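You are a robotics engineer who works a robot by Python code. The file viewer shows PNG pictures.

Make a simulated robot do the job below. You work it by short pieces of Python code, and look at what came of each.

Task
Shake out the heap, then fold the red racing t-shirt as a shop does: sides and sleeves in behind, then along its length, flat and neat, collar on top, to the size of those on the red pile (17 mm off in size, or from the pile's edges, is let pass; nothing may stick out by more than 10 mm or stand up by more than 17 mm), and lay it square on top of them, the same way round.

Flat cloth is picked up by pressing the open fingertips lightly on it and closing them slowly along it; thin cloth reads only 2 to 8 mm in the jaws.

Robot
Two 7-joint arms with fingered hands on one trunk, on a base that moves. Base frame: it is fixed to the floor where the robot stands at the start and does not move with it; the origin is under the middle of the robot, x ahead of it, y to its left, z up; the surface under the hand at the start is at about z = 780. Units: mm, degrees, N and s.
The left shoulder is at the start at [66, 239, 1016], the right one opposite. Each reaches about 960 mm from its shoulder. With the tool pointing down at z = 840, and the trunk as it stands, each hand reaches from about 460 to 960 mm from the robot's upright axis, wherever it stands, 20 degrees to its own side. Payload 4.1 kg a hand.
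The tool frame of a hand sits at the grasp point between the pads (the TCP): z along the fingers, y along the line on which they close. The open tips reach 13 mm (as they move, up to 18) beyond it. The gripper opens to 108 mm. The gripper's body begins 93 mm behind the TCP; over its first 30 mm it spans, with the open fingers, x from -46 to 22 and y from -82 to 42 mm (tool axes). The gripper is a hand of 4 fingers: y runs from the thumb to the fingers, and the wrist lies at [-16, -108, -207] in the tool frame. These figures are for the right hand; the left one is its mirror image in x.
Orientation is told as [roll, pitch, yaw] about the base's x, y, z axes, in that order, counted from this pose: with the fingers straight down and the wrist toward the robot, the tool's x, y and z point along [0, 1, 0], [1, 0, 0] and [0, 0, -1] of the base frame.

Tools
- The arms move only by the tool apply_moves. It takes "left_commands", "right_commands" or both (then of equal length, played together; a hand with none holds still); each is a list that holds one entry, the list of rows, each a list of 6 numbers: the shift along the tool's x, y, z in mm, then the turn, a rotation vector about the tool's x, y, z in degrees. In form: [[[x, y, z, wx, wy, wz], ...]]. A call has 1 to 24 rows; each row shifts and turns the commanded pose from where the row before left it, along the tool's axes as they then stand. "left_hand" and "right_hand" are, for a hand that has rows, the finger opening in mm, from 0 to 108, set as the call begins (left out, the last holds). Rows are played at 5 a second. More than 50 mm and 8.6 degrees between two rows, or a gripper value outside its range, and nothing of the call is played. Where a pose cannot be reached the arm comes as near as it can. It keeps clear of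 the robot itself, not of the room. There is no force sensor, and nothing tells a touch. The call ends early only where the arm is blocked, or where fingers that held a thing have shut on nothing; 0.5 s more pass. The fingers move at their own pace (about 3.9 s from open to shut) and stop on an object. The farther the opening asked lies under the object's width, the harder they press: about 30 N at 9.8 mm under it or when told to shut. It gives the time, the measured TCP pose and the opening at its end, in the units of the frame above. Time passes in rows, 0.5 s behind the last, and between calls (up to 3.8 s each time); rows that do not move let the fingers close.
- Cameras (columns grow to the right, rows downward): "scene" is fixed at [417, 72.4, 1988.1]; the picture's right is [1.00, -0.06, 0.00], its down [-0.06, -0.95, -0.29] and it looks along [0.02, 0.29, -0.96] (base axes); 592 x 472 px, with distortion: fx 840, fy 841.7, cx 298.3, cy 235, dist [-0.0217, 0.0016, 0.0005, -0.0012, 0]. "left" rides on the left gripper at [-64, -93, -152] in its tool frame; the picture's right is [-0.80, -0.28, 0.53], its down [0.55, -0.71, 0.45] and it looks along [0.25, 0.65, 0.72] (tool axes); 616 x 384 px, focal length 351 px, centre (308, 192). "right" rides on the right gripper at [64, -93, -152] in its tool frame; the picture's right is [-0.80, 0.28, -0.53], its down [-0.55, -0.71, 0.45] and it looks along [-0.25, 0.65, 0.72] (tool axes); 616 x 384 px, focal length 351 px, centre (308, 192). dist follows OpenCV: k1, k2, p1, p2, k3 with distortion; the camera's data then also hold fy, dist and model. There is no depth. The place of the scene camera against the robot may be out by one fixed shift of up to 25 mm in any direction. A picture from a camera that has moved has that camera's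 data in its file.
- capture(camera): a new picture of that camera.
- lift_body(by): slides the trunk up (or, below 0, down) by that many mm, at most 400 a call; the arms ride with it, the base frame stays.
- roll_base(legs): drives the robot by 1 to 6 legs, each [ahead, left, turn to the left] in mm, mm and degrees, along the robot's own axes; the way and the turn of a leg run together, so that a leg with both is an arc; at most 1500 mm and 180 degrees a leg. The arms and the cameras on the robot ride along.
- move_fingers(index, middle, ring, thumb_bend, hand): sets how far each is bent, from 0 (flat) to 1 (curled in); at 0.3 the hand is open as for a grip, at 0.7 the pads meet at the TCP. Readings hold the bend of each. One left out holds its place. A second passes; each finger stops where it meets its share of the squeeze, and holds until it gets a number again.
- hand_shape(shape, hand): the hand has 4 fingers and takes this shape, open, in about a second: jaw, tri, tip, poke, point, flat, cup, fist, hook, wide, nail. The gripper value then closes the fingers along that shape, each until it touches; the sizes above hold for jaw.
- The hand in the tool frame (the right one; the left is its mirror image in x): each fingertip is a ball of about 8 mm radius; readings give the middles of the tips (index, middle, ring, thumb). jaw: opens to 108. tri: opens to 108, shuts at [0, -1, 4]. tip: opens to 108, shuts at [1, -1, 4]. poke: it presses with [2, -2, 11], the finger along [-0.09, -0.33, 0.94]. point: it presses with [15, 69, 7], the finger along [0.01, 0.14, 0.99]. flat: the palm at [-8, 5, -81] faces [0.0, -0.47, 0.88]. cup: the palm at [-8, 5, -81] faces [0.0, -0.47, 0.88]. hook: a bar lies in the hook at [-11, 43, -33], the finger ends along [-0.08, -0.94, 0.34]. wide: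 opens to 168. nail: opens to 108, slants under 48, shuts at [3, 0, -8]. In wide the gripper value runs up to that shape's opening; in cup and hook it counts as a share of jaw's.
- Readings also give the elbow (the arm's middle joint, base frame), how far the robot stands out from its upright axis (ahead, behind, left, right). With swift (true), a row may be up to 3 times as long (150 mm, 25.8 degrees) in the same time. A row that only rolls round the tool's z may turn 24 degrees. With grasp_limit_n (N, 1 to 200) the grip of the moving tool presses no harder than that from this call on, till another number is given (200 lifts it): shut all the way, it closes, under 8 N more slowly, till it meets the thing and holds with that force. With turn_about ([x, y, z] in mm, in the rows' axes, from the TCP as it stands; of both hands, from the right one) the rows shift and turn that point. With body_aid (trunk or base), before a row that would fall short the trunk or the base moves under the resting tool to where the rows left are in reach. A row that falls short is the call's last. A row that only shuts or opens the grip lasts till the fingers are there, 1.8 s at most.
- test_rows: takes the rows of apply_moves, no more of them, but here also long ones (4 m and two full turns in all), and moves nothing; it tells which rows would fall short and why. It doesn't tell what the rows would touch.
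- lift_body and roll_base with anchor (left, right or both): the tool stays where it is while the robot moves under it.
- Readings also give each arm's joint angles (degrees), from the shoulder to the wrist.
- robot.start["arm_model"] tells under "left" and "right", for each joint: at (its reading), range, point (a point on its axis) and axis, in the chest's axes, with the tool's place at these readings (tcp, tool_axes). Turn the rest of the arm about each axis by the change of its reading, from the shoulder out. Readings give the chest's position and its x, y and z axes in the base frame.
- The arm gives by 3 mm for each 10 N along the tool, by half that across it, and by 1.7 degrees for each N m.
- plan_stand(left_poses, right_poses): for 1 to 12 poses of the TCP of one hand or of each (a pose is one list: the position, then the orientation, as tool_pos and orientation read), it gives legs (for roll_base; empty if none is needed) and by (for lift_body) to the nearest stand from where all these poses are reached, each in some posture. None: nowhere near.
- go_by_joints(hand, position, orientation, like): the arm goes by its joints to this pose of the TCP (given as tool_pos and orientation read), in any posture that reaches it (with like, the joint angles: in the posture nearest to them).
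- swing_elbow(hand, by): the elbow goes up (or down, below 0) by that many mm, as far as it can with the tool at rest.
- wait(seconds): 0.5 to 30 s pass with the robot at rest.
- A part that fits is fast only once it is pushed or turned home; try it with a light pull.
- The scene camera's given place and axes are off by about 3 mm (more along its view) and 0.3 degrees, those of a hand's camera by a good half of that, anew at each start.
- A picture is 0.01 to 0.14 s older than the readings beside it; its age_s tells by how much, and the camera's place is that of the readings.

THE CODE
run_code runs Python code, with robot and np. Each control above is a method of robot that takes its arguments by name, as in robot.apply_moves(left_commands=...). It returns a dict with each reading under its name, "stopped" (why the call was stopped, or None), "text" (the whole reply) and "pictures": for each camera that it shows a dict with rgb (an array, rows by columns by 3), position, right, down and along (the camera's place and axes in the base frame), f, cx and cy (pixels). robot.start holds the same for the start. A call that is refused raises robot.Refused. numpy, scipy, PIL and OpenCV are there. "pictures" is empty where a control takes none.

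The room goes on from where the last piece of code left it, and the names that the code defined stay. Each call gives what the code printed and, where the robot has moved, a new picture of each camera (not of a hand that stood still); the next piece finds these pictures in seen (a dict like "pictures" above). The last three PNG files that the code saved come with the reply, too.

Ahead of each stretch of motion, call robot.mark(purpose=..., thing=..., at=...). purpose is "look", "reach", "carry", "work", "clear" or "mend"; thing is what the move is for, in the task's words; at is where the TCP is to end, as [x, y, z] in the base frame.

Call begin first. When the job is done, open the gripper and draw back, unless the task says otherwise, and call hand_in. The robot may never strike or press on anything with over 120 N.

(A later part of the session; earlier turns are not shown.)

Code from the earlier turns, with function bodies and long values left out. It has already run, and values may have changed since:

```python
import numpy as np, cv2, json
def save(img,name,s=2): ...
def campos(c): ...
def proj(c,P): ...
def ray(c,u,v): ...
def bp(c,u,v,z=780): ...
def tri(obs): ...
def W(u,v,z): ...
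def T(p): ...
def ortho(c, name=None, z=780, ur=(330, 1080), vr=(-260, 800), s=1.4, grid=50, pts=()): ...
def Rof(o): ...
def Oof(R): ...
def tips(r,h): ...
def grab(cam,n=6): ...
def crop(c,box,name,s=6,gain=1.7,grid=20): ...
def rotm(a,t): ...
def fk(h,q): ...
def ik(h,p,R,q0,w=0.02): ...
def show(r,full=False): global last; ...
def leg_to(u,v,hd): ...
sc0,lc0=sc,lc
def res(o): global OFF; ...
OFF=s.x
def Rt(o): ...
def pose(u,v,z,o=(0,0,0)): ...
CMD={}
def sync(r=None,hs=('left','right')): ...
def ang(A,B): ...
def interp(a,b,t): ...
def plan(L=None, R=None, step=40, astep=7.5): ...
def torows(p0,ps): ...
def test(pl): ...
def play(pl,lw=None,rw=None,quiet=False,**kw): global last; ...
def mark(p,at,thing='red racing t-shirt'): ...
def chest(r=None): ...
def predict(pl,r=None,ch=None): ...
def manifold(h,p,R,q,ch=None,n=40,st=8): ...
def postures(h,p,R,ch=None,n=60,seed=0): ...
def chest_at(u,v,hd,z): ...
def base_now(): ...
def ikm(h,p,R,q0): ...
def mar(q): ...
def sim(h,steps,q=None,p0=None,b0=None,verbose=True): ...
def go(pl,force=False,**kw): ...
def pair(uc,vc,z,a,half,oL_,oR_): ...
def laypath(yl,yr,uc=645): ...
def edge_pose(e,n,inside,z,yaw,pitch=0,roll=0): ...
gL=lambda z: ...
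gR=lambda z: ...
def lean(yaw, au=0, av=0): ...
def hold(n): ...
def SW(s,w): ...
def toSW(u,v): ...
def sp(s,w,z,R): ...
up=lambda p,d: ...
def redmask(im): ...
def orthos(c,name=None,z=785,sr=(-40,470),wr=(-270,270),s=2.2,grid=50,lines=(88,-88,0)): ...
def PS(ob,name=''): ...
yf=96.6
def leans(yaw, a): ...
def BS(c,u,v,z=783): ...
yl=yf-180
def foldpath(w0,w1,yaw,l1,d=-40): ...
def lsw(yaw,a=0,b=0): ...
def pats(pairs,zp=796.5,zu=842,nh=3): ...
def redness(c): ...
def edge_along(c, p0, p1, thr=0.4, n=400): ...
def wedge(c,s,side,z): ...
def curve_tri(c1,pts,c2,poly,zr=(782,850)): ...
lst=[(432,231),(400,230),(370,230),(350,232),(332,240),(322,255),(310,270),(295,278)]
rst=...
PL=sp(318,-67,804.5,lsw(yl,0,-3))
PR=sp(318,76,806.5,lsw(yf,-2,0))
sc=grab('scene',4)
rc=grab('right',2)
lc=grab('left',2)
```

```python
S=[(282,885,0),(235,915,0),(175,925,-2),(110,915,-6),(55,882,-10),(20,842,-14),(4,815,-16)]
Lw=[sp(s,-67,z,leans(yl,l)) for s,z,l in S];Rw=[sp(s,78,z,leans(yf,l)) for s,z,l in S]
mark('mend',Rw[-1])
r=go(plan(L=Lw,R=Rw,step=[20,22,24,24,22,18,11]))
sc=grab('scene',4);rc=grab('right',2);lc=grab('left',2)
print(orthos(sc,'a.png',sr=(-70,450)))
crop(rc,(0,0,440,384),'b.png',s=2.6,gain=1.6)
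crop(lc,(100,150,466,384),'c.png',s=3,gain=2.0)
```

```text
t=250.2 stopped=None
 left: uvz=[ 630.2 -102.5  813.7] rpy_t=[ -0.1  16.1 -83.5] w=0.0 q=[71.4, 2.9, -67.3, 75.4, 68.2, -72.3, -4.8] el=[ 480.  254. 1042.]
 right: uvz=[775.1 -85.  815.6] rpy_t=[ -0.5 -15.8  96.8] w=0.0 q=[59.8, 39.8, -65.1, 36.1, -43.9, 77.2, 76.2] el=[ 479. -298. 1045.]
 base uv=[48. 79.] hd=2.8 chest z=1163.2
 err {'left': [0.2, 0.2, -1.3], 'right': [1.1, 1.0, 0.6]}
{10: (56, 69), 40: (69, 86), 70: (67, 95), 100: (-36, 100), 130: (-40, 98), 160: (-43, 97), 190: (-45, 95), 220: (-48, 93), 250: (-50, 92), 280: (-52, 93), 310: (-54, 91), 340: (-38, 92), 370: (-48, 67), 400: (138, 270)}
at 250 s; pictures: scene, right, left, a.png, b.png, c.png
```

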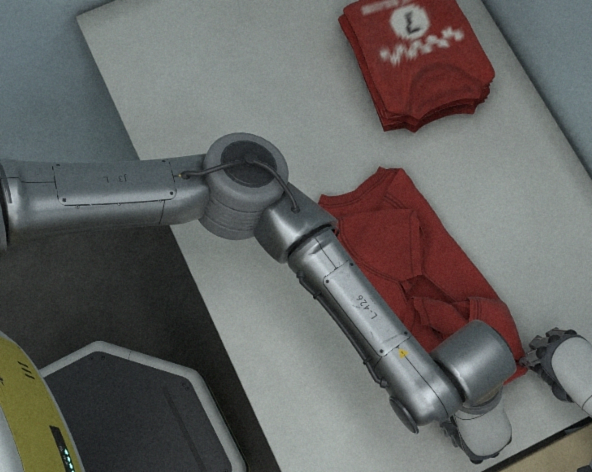

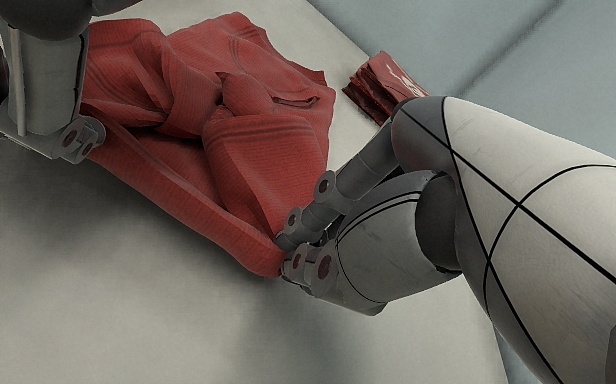

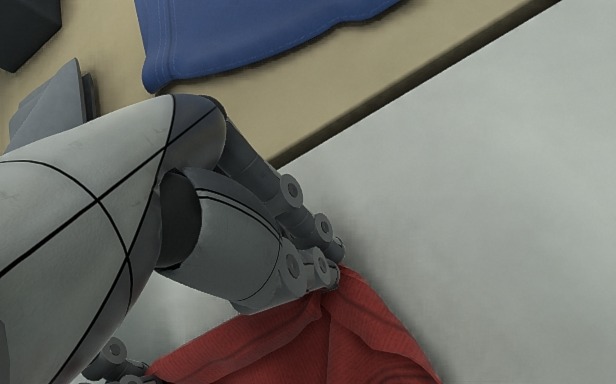

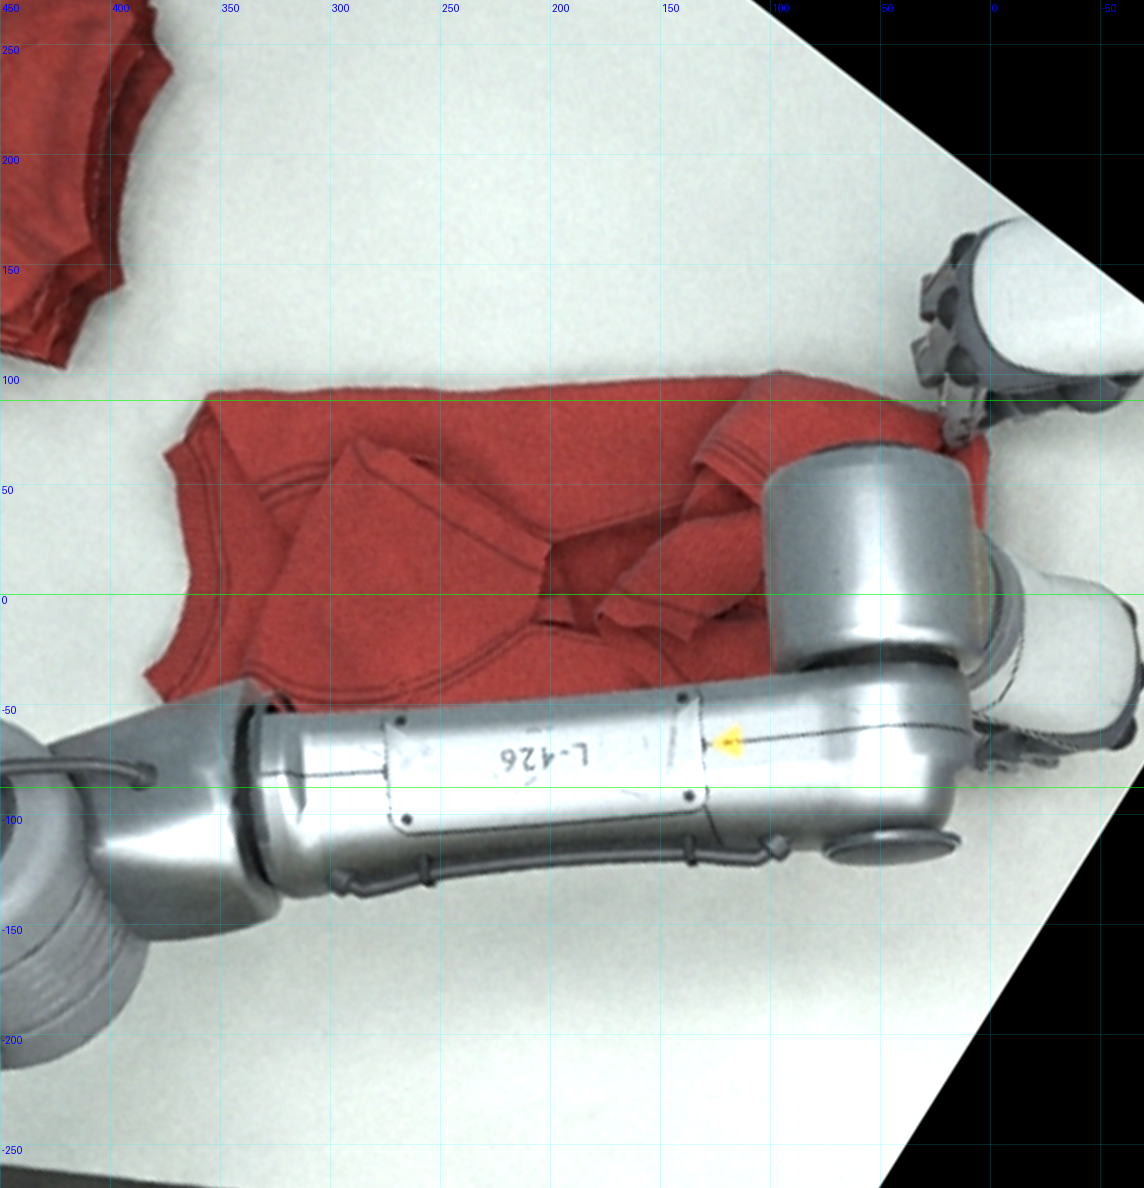

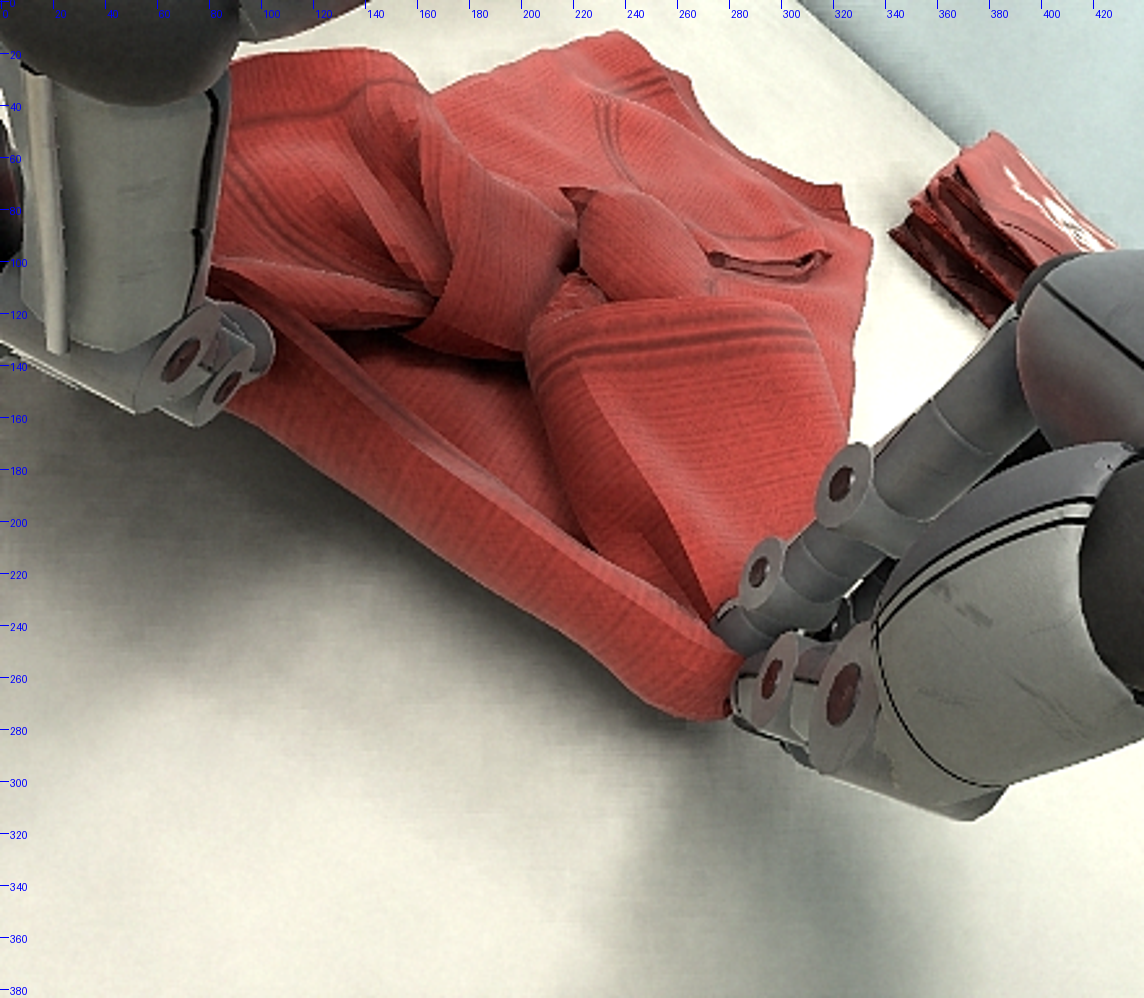

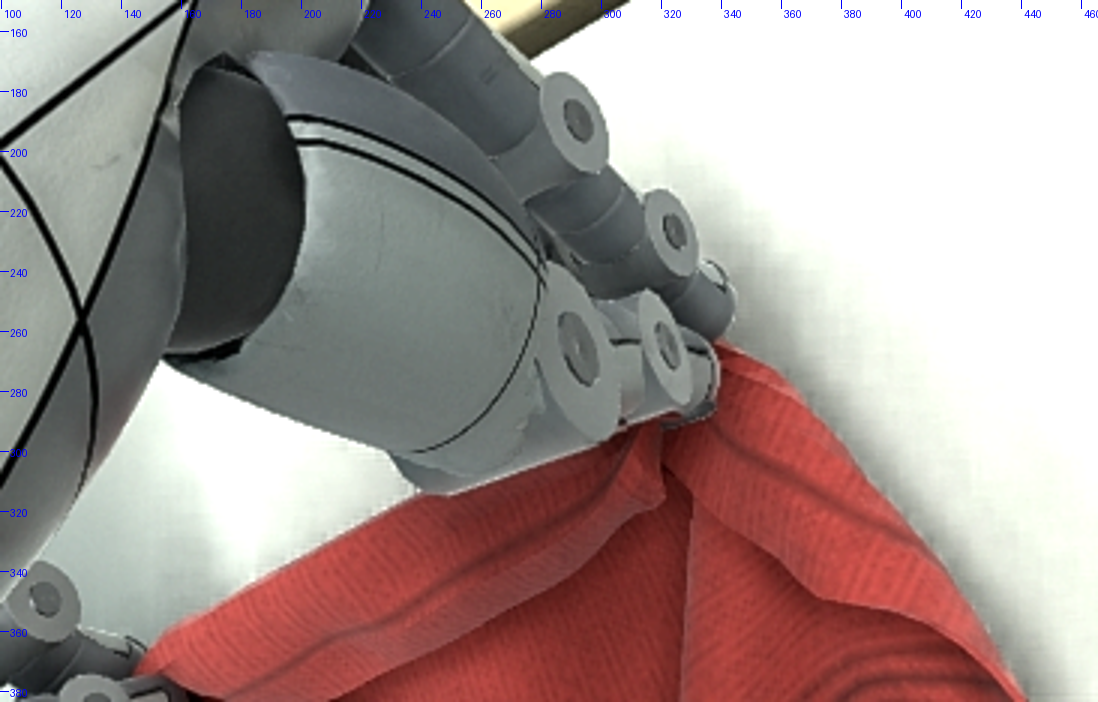

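```python
Lw=[sp(2,-67,803,leans(yl,-6)),sp(0,-67,801,leans(yl,6)),sp(-42,-67,800,leans(yl,8)),sp(-40,-75,840,leans(yl,4)),sp(20,-135,885,lean(-45)),sp(105,-150,890,lean(0))]
Rw=[sp(2,78,804,leans(yf,-8)),sp(0,78,802,leans(yf,4)),sp(-42,76,801,leans(yf,6)),sp(-40,72,840,leans(yf,2)),sp(-25,68,865,leans(yf,0)),sp(-10,62,875,leans(yf,0))]
mark('mend',Rw[-1])
r=go(plan(L=Lw,R=Rw,step=[4,0.6,7,20,35,35]),lw=36,rw=36)
sc=grab('scene',6);rc=grab('right',3);lc=grab('left',3)
print(orthos(sc,'a.png',z=795,sr=(-70,260),wr=(-150,150),s=3.6))
crop(rc,(0,0,440,384),'b.png',s=2.6,gain=1.6)
crop(lc,(200,0,616,384),'c.png',s=2.8,gain=2.0)
```

```text
t=257.6 stopped=None
 left: uvz=[535.9 -11.3 889.1] rpy_t=[-0.1 -0.4  0.2] w=37.4 q=[64.5, 13.1, -75.6, 121.5, 29.1, -112.6, 102.2] el=[ 472.  331. 1009.]
 right: uvz=[ 760.  -101.2  875.3] rpy_t=[-0.5  0.5 96.8] w=37.1 q=[67.7, 49.6, -71.4, 54.5, -55.2, 72.1, 93.7] el=[ 479. -339. 1116.]
 base uv=[48. 79.] hd=2.8 chest z=1162.9
 err {'left': [-0.0, 0.7, -0.9], 'right': [0.3, 0.6, 0.3]}
{10: (-91, 72), 40: (-91, 75), 70: (-88, 96), 100: (-78, 94), 130: (-73, 94), 160: (-80, 93), 190: (-81, 92), 220: (-79, 92), 250: (-79, 94)}
at 258 s; pictures: scene, right, left, a.png, b.png, c.png
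```

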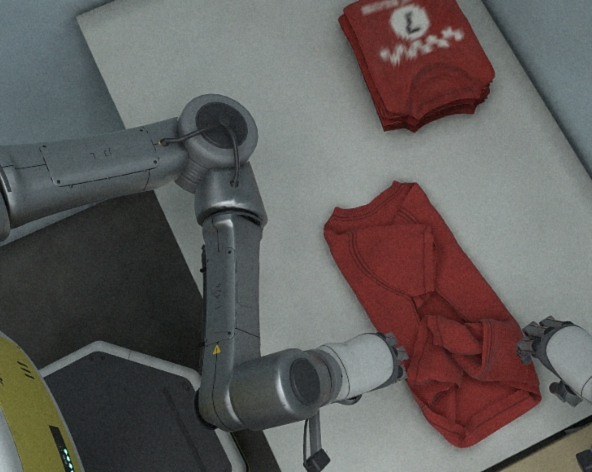

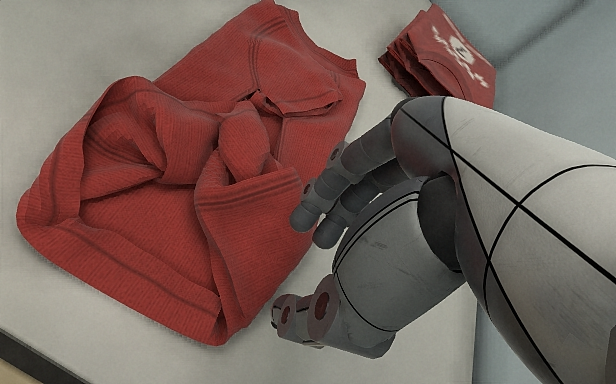

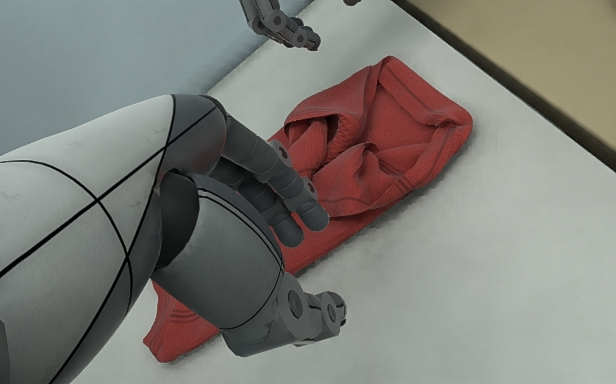

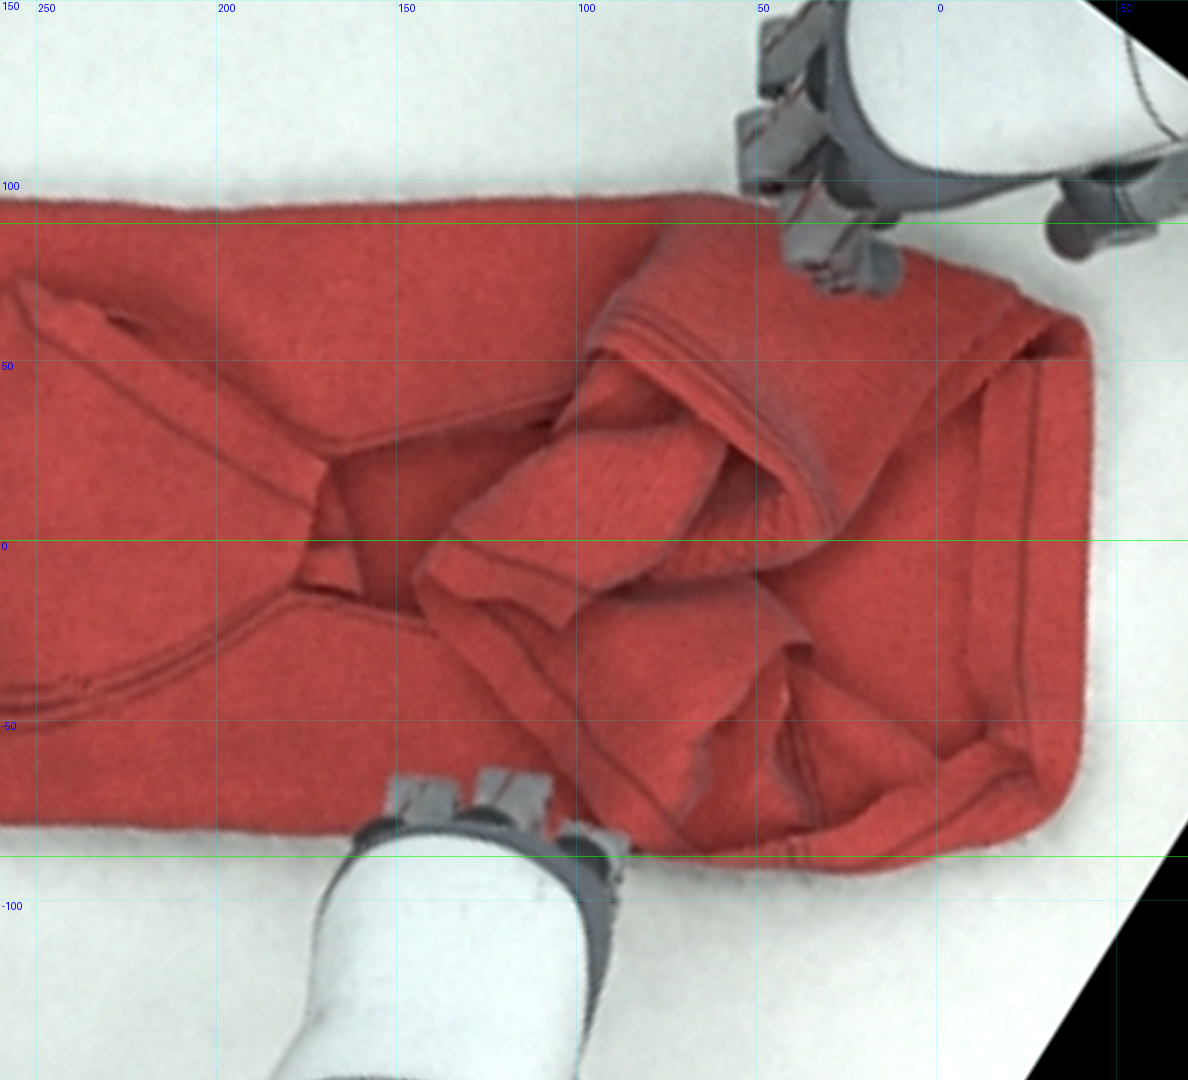

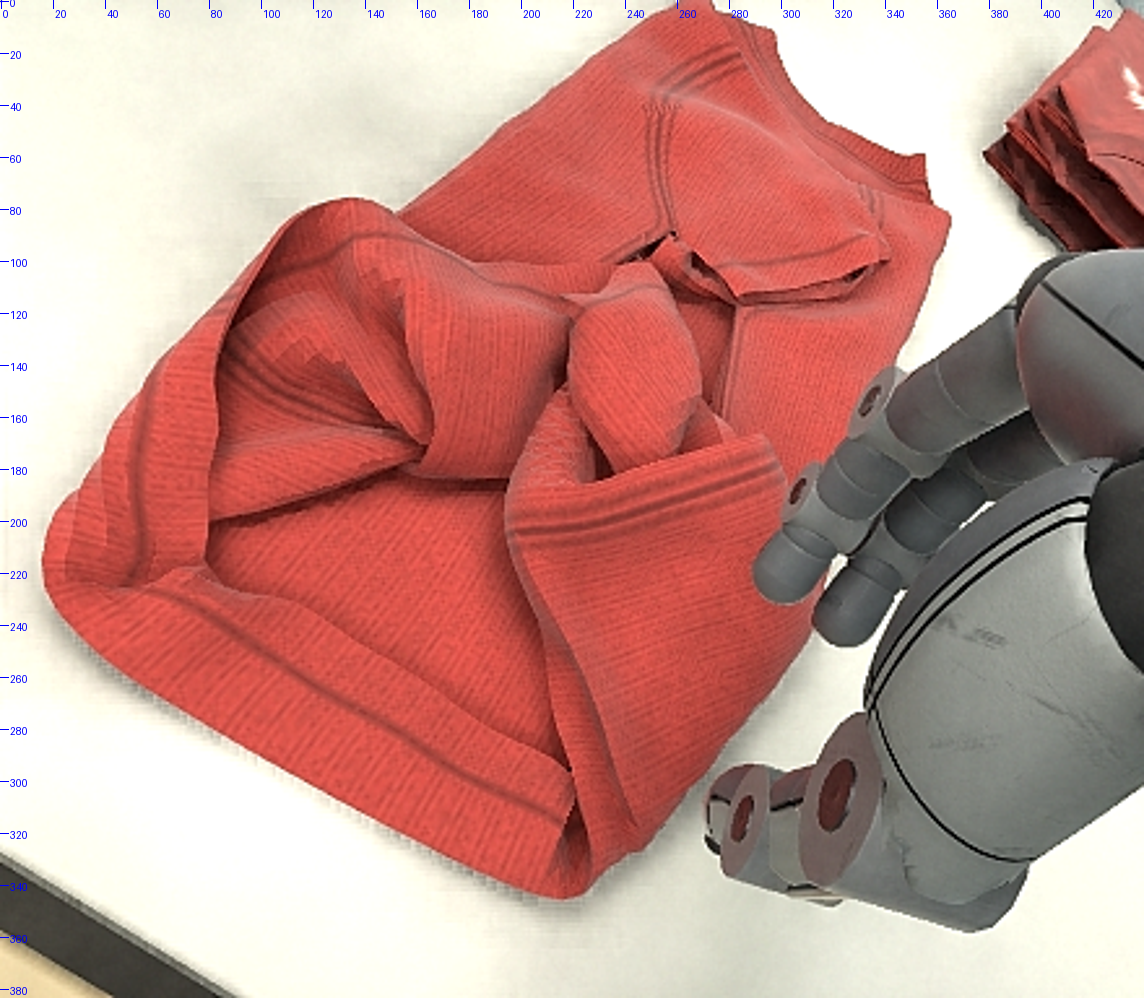

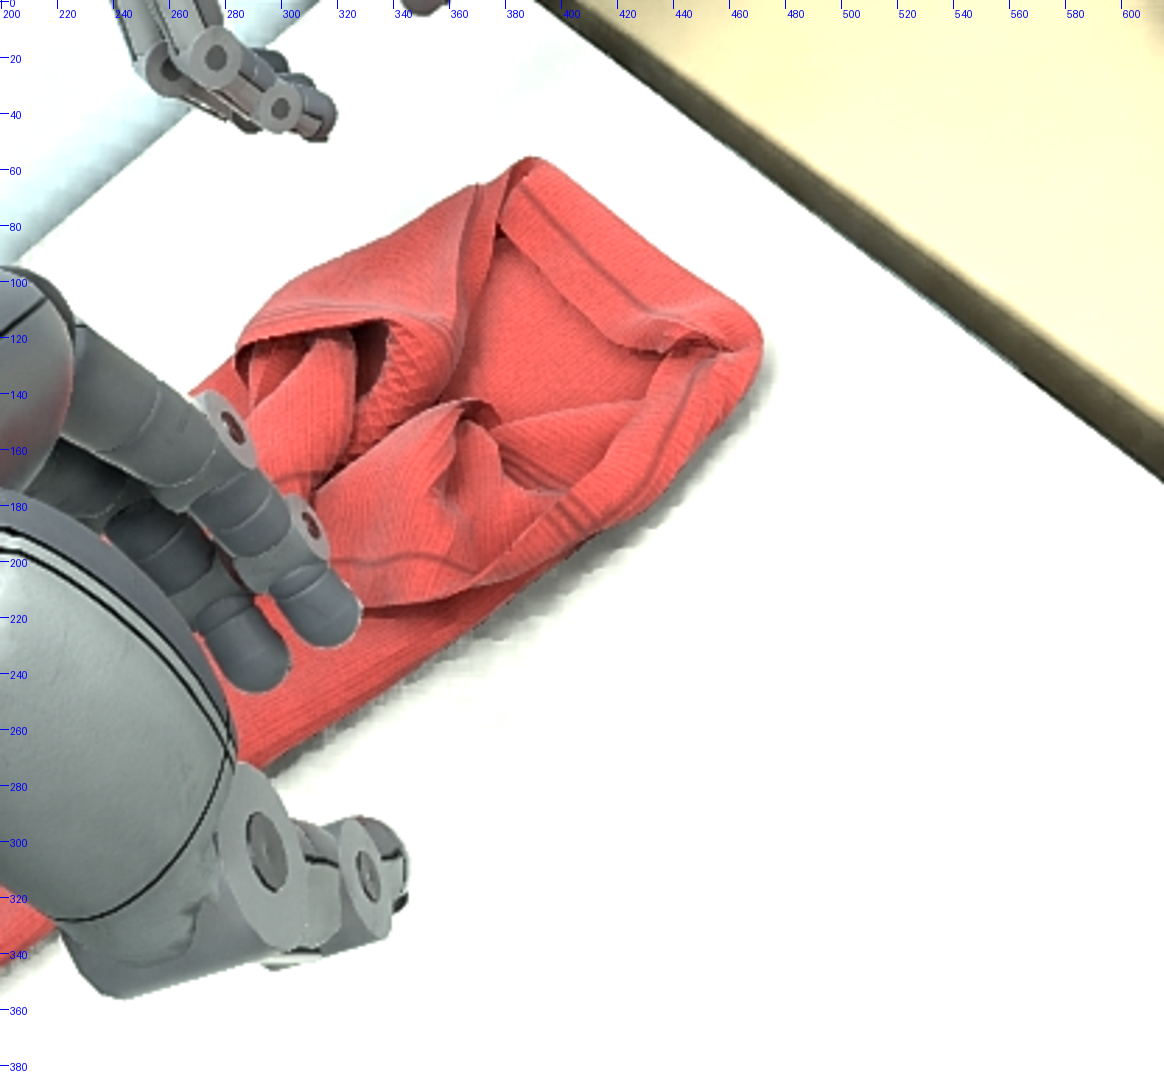

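```python
crop(sc,(395,285,550,455),'a.png',s=6.5,gain=2.1,grid=10)
crop(rc,(170,70,320,220),'b.png',s=7,gain=1.8,grid=10)
print(orthos(sc,'c.png',z=790,sr=(-90,450),wr=(-160,200),s=2.2))
```

```text
{10: (-90, 73), 40: (-90, 76), 70: (-87, 97), 100: (-77, 96), 130: (-72, 96), 160: (-79, 95), 190: (-80, 93), 220: (-79, 94), 250: (-78, 95), 280: (-76, 95), 310: (-71, 96), 340: (-58, 70), 400: (136, 196)}
at 258 s; pictures: a.png, b.png, c.png
```

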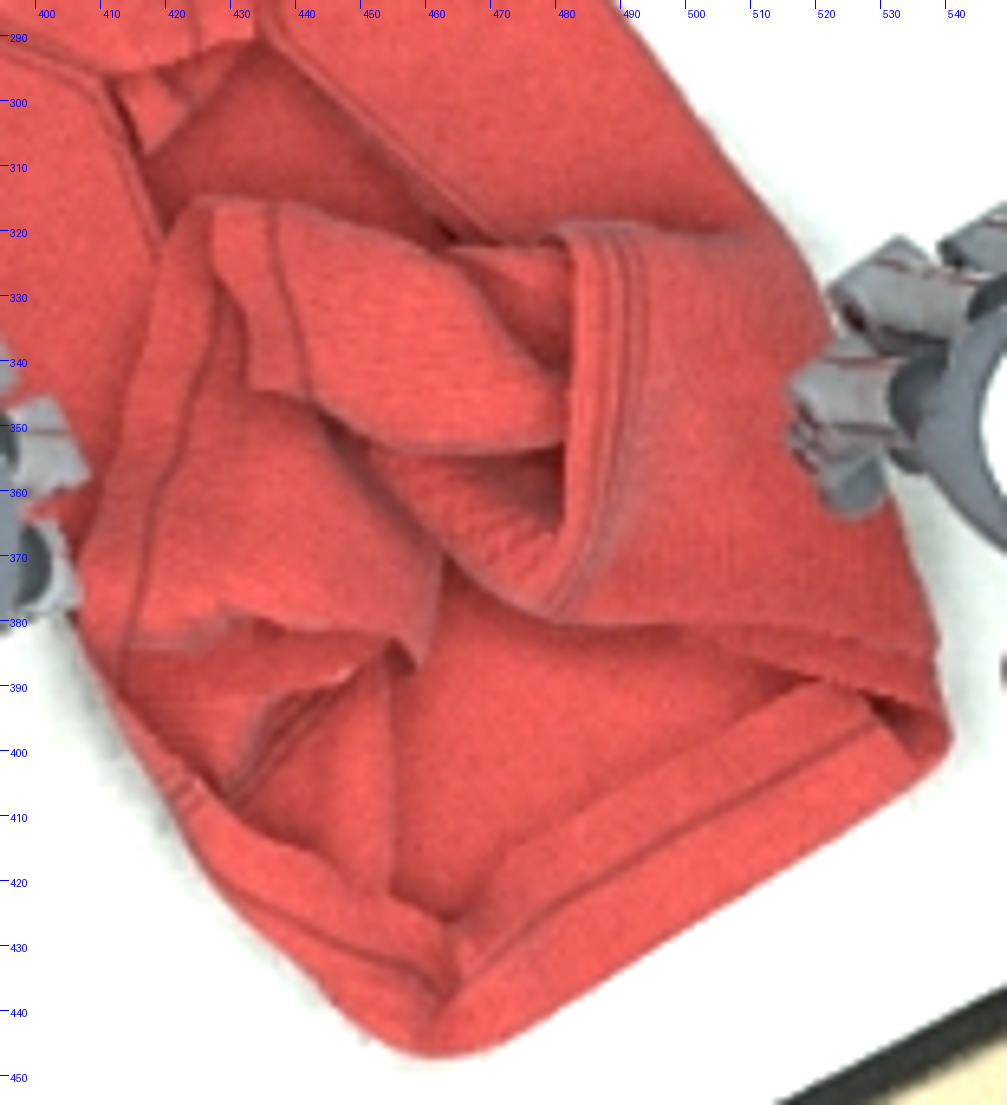

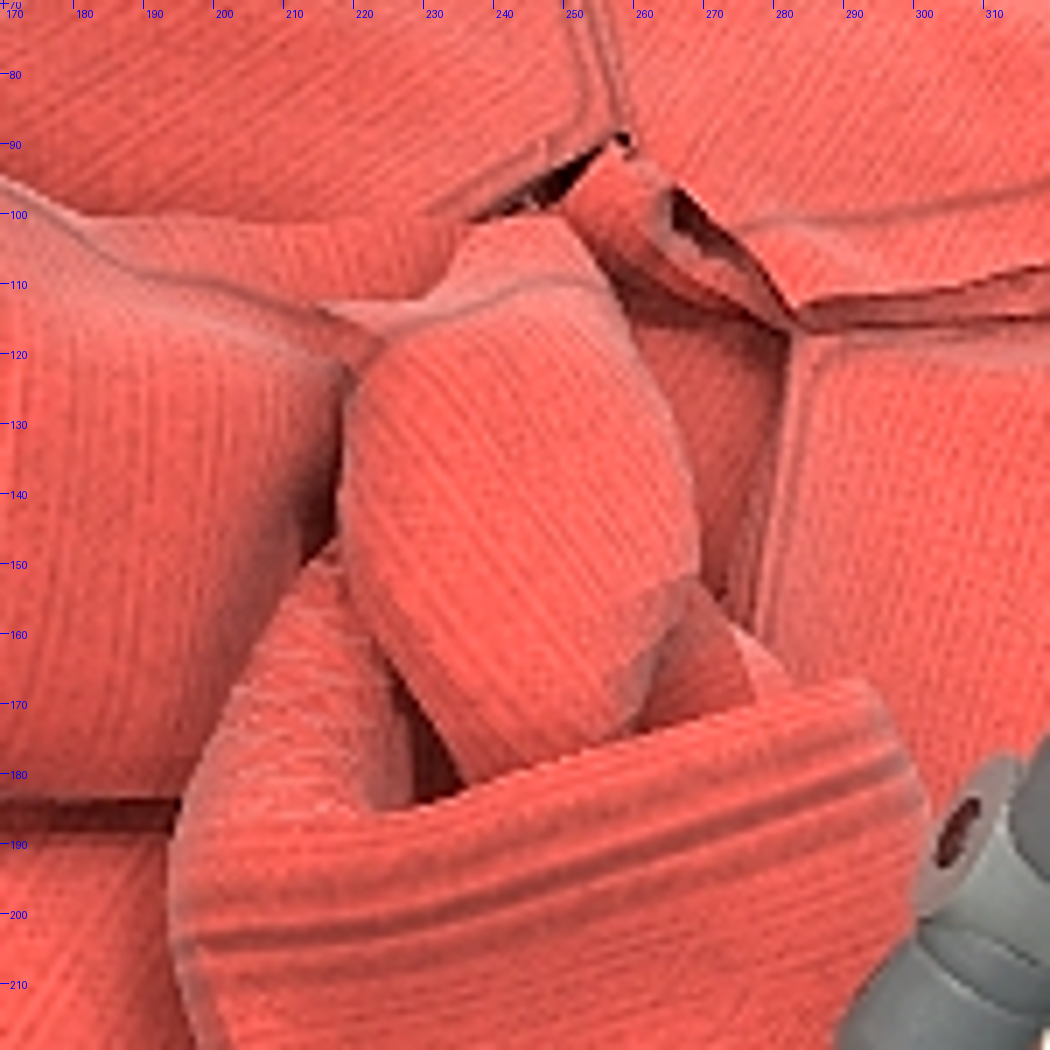

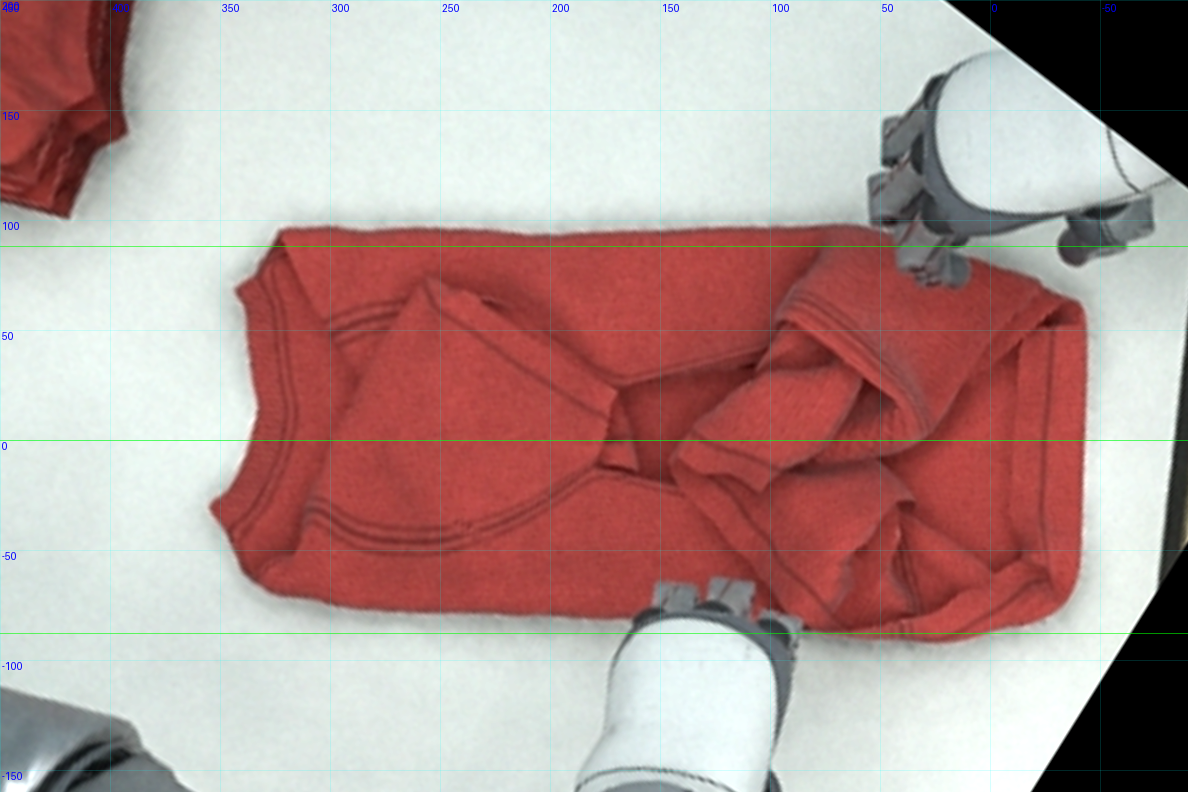

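```python
PS([(sc,427,315),(rc,247,100)],'tip')
PS([(sc,436,317),(rc,252,109)],'tip stitch')
PS([(sc,433,344),(rc,215,113)],'lump corner')
PS([(sc,441,346),(rc,223,118),(lc,314,170)],'lump stitch')
PS([(sc,425,405),(rc,86,122),(lc,400,177)],'Cn')
PS([(sc,482,320),(rc,292,167),(lc,285,122)],'far seam end')
PS([(sc,481,368),(rc,222,186),(lc,337,114)],'far inner')
PS([(sc,464,427),(rc,76,217),(lc,445,119)],'front hem near')
PS([(sc,458,387),(rc,163,170),(lc,376,145)],'near knot')
for o in curve_tri(rc,[(135,76),(150,80),(165,93),(185,101),(210,102)],lc,[(400,177),(385,190),(370,207),(350,214),(328,217),(310,217)]):print(o)
```

```text
tip [142.4 -12.2] [668.5  41.  808.7] [[-0.4, 0.5], [1.1, 0.3]]
tip stitch [132.8  -4.1] [677.7  32.5 812.5] [[-0.5, 0.6], [1.3, 0.3]]
lump corner [103.9 -27.5] [657.8   1.  810.8] [[0.3, -0.4], [-0.9, -0.3]]
lump stitch [ 93.8 -20.9] [665.4  -8.2 818.9] [[1.1, 0.2], [-4.0, 1.0], [-3.6, 0.7]]
Cn [ 37.2 -84.1] [609.2 -71.7 808.6] [[1.8, 0.9], [4.0, -2.8], [2.3, 2.4]]
far seam end [90.3 46.3] [732.6  -4.  828.3] [[1.9, 1.9], [1.4, -1.1], [-1.2, 2.8]]
far inner [40.8  7.8] [700.  -57.5 824. ] [[0.4, -1.1], [0.5, -1.7], [2.5, -0.3]]
front hem near [-18.1 -53.6] [ 645.9 -123.1  797.3] [[2.1, 2.1], [-3.3, -1.2], [-4.8, 3.2]]
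near knot [ 35.5 -31.3] [661.8 -67.4 803.5] [[-0.1, 0.0], [-3.0, 1.3], [-2.5, -0.1]]
([84.0, -85.0], 815.0, 0.1)
([92.0, -77.0], 811.5, 0.1)
([99.0, -66.0], 801.5, 0.2)
([111.0, -53.0], 794.5, 0.1)
([127.0, -38.0], 794.5, 6.2)
at 258 s; pictures: none, as the robot has not moved
```

```python
PR=sp(126,-8,811,leans(yf,4));PL=sp(316,12,793.2,lean(6.6))
Lw=[sp(250,-50,875,lean(4)),up(PL,30),up(PL,7),PL]
Rw=[sp(85,10,880,leans(yf,2)),up(PR,34),up(PR,10),PR]
mark('mend',PR)
r=go(plan(L=Lw,R=Rw,step=[38,25,12,4]),lw=0,rw=44)
rc=grab('right',2);crop(rc,(150,130,440,384),'a.png',s=3.5,gain=1.7)
lc=grab('left',2);crop(lc,(176,100,520,384),'b.png',s=3,gain=2.0)
```

```text
t=261.7 stopped=None
 left: uvz=[672.2 216.2 793.7] rpy_t=[-0.2 -0.2  6.5] w=0.0 q=[55.5, 42.8, -76.8, 113.0, 25.0, -80.2, 91.1] el=[ 414.  528. 1024.]
 right: uvz=[674.7  25.5 811. ] rpy_t=[-0.4  4.2 96.6] w=43.6 q=[66.8, 45.1, -77.5, 74.4, -67.1, 55.2, 115.3] el=[ 486. -315. 1093.]
 base uv=[48. 79.] hd=2.8 chest z=1162.4
 err {'left': [-0.4, -0.1, 0.5], 'right': [0.1, 0.3, 0.0]}
at 265 s; pictures: scene, right, left, a.png, b.png
```

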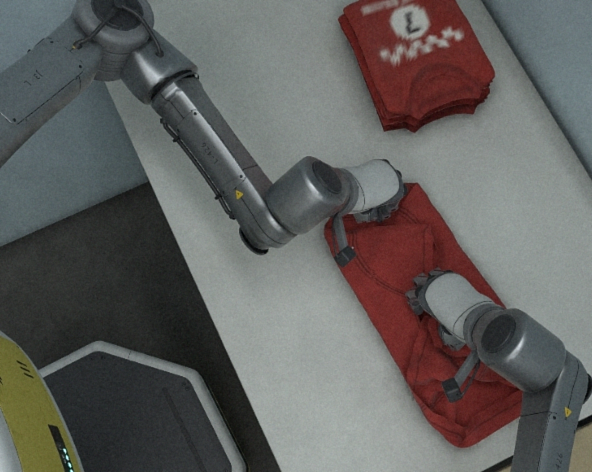

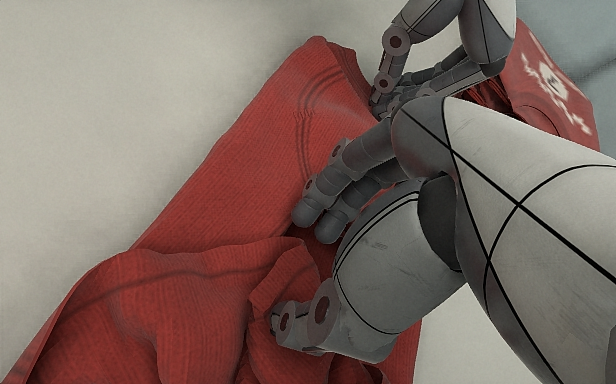

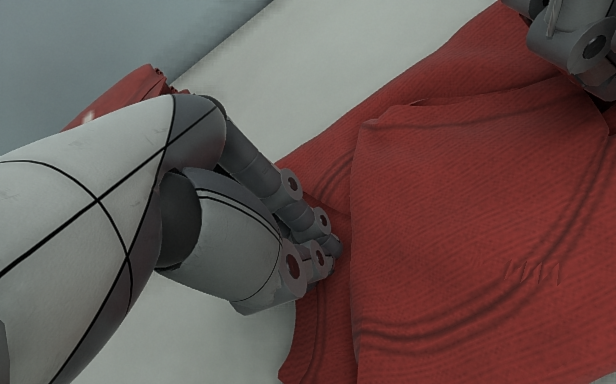

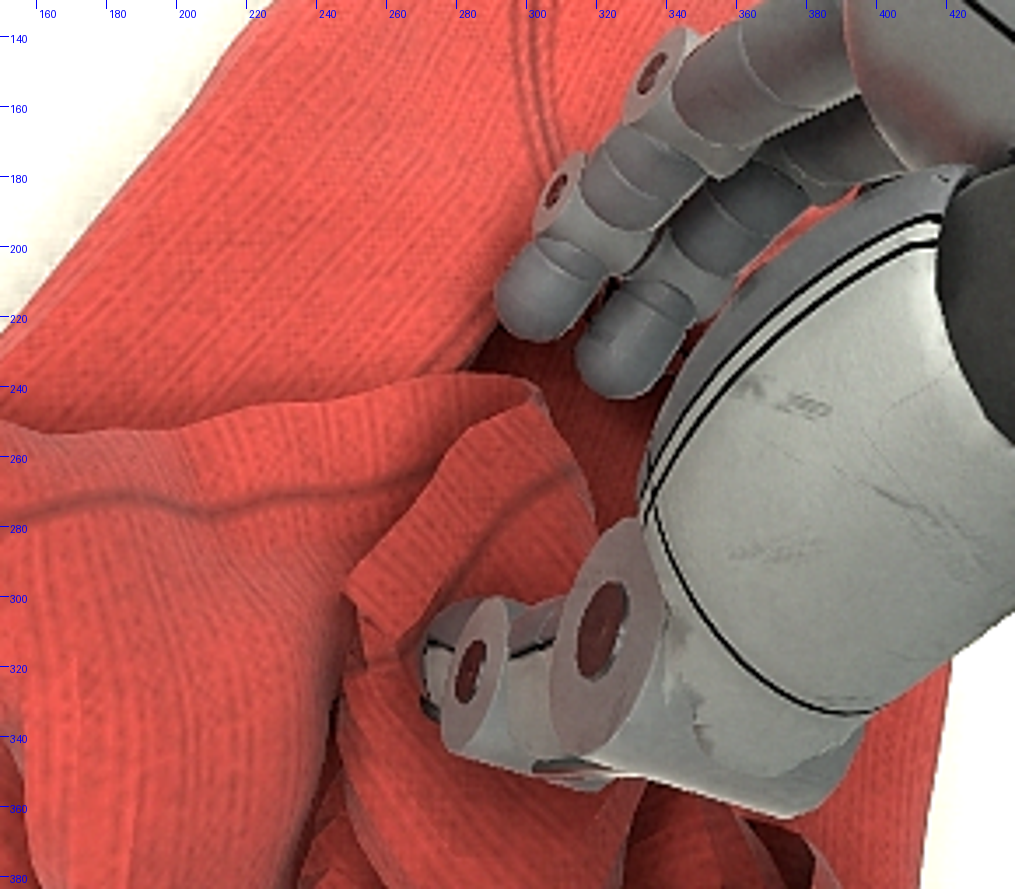

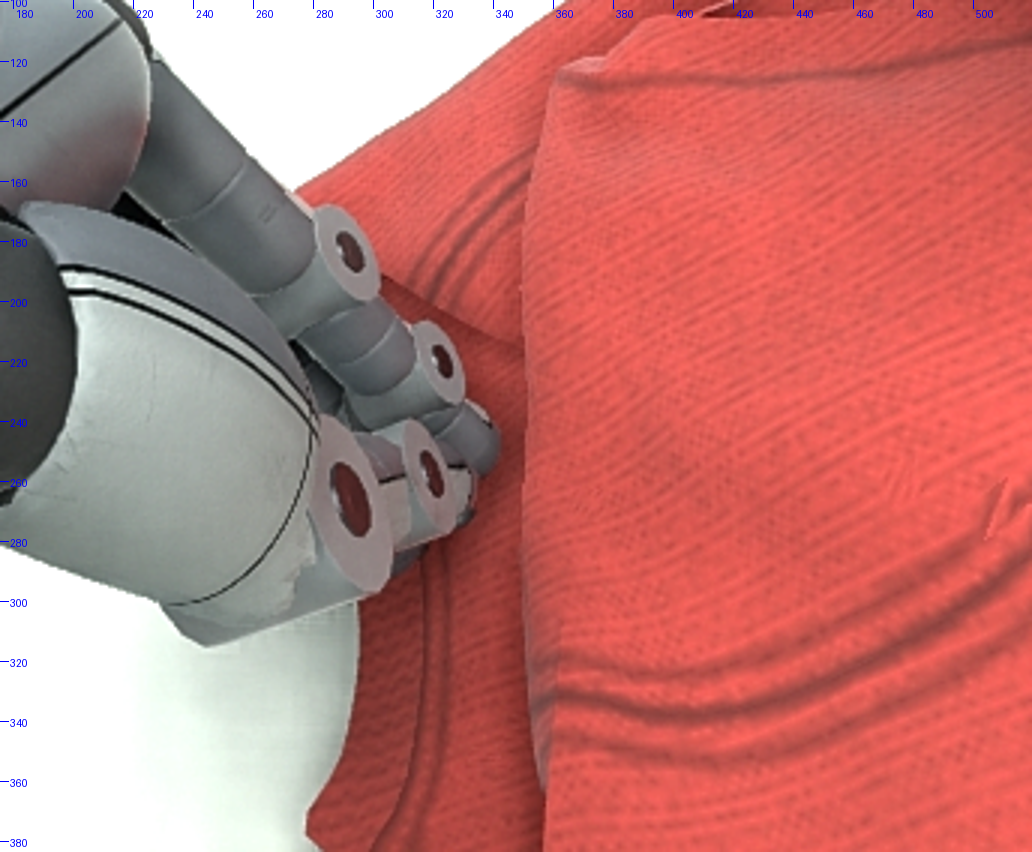

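```python
mark('mend',sp(35,4,880,leans(yf,-8)))
PL=sp(316,12,792.2,lean(6.6))
r=play({'left':[PL,PL],'right':[CMD['right']]*2},rw=0,quiet=True)
Lw=[sp(324,12,792.2,lean(6.6)),sp(345,12,792.2,lean(6.6)),sp(364,12,792.2,lean(6.6))]
Rw=[sp(122,-6,845,leans(yf,2)),sp(90,0,885,leans(yf,-2)),sp(45,4,885,leans(yf,-8))]
r=go(plan(L=Lw,R=Rw,step=[12,14,12]))
sc=grab('scene',4);rc=grab('right',2)
print(orthos(sc,'a.png',z=790,sr=(-90,450),wr=(-160,200),s=2.2))
crop(rc,(0,0,440,384),'b.png',s=2.6,gain=1.6)
```

```text
t=270.3 stopped=None
 left: uvz=[666.9 263.7 793.5] rpy_t=[-0.3 -0.3  6.5] w=0.0 q=[53.2, 49.3, -76.1, 115.5, 24.7, -76.2, 89.5] el=[ 389.  565. 1036.]
 right: uvz=[695.5 -53.8 884.9] rpy_t=[-0.4 -7.9 96.8] w=0.0 q=[61.5, 54.8, -67.1, 72.9, -52.8, 63.8, 100.2] el=[ 450. -377. 1101.]
 base uv=[48. 79.] hd=2.8 chest z=1163.3
 err {'left': [-0.2, -0.3, 1.3], 'right': [-0.3, 0.1, -0.1]}
{10: (-71, 22), 40: (-82, 16), 70: (-87, 13), 100: (-85, 99), 130: (-82, 100), 160: (-80, 99), 190: (-79, 97), 220: (-79, 95), 250: (-77, 93), 280: (-76, 95), 310: (-77, 96), 340: (-44, 96), 370: (-69, 90), 400: (136, 197)}
at 274 s; pictures: scene, right, left, a.png, b.png
```

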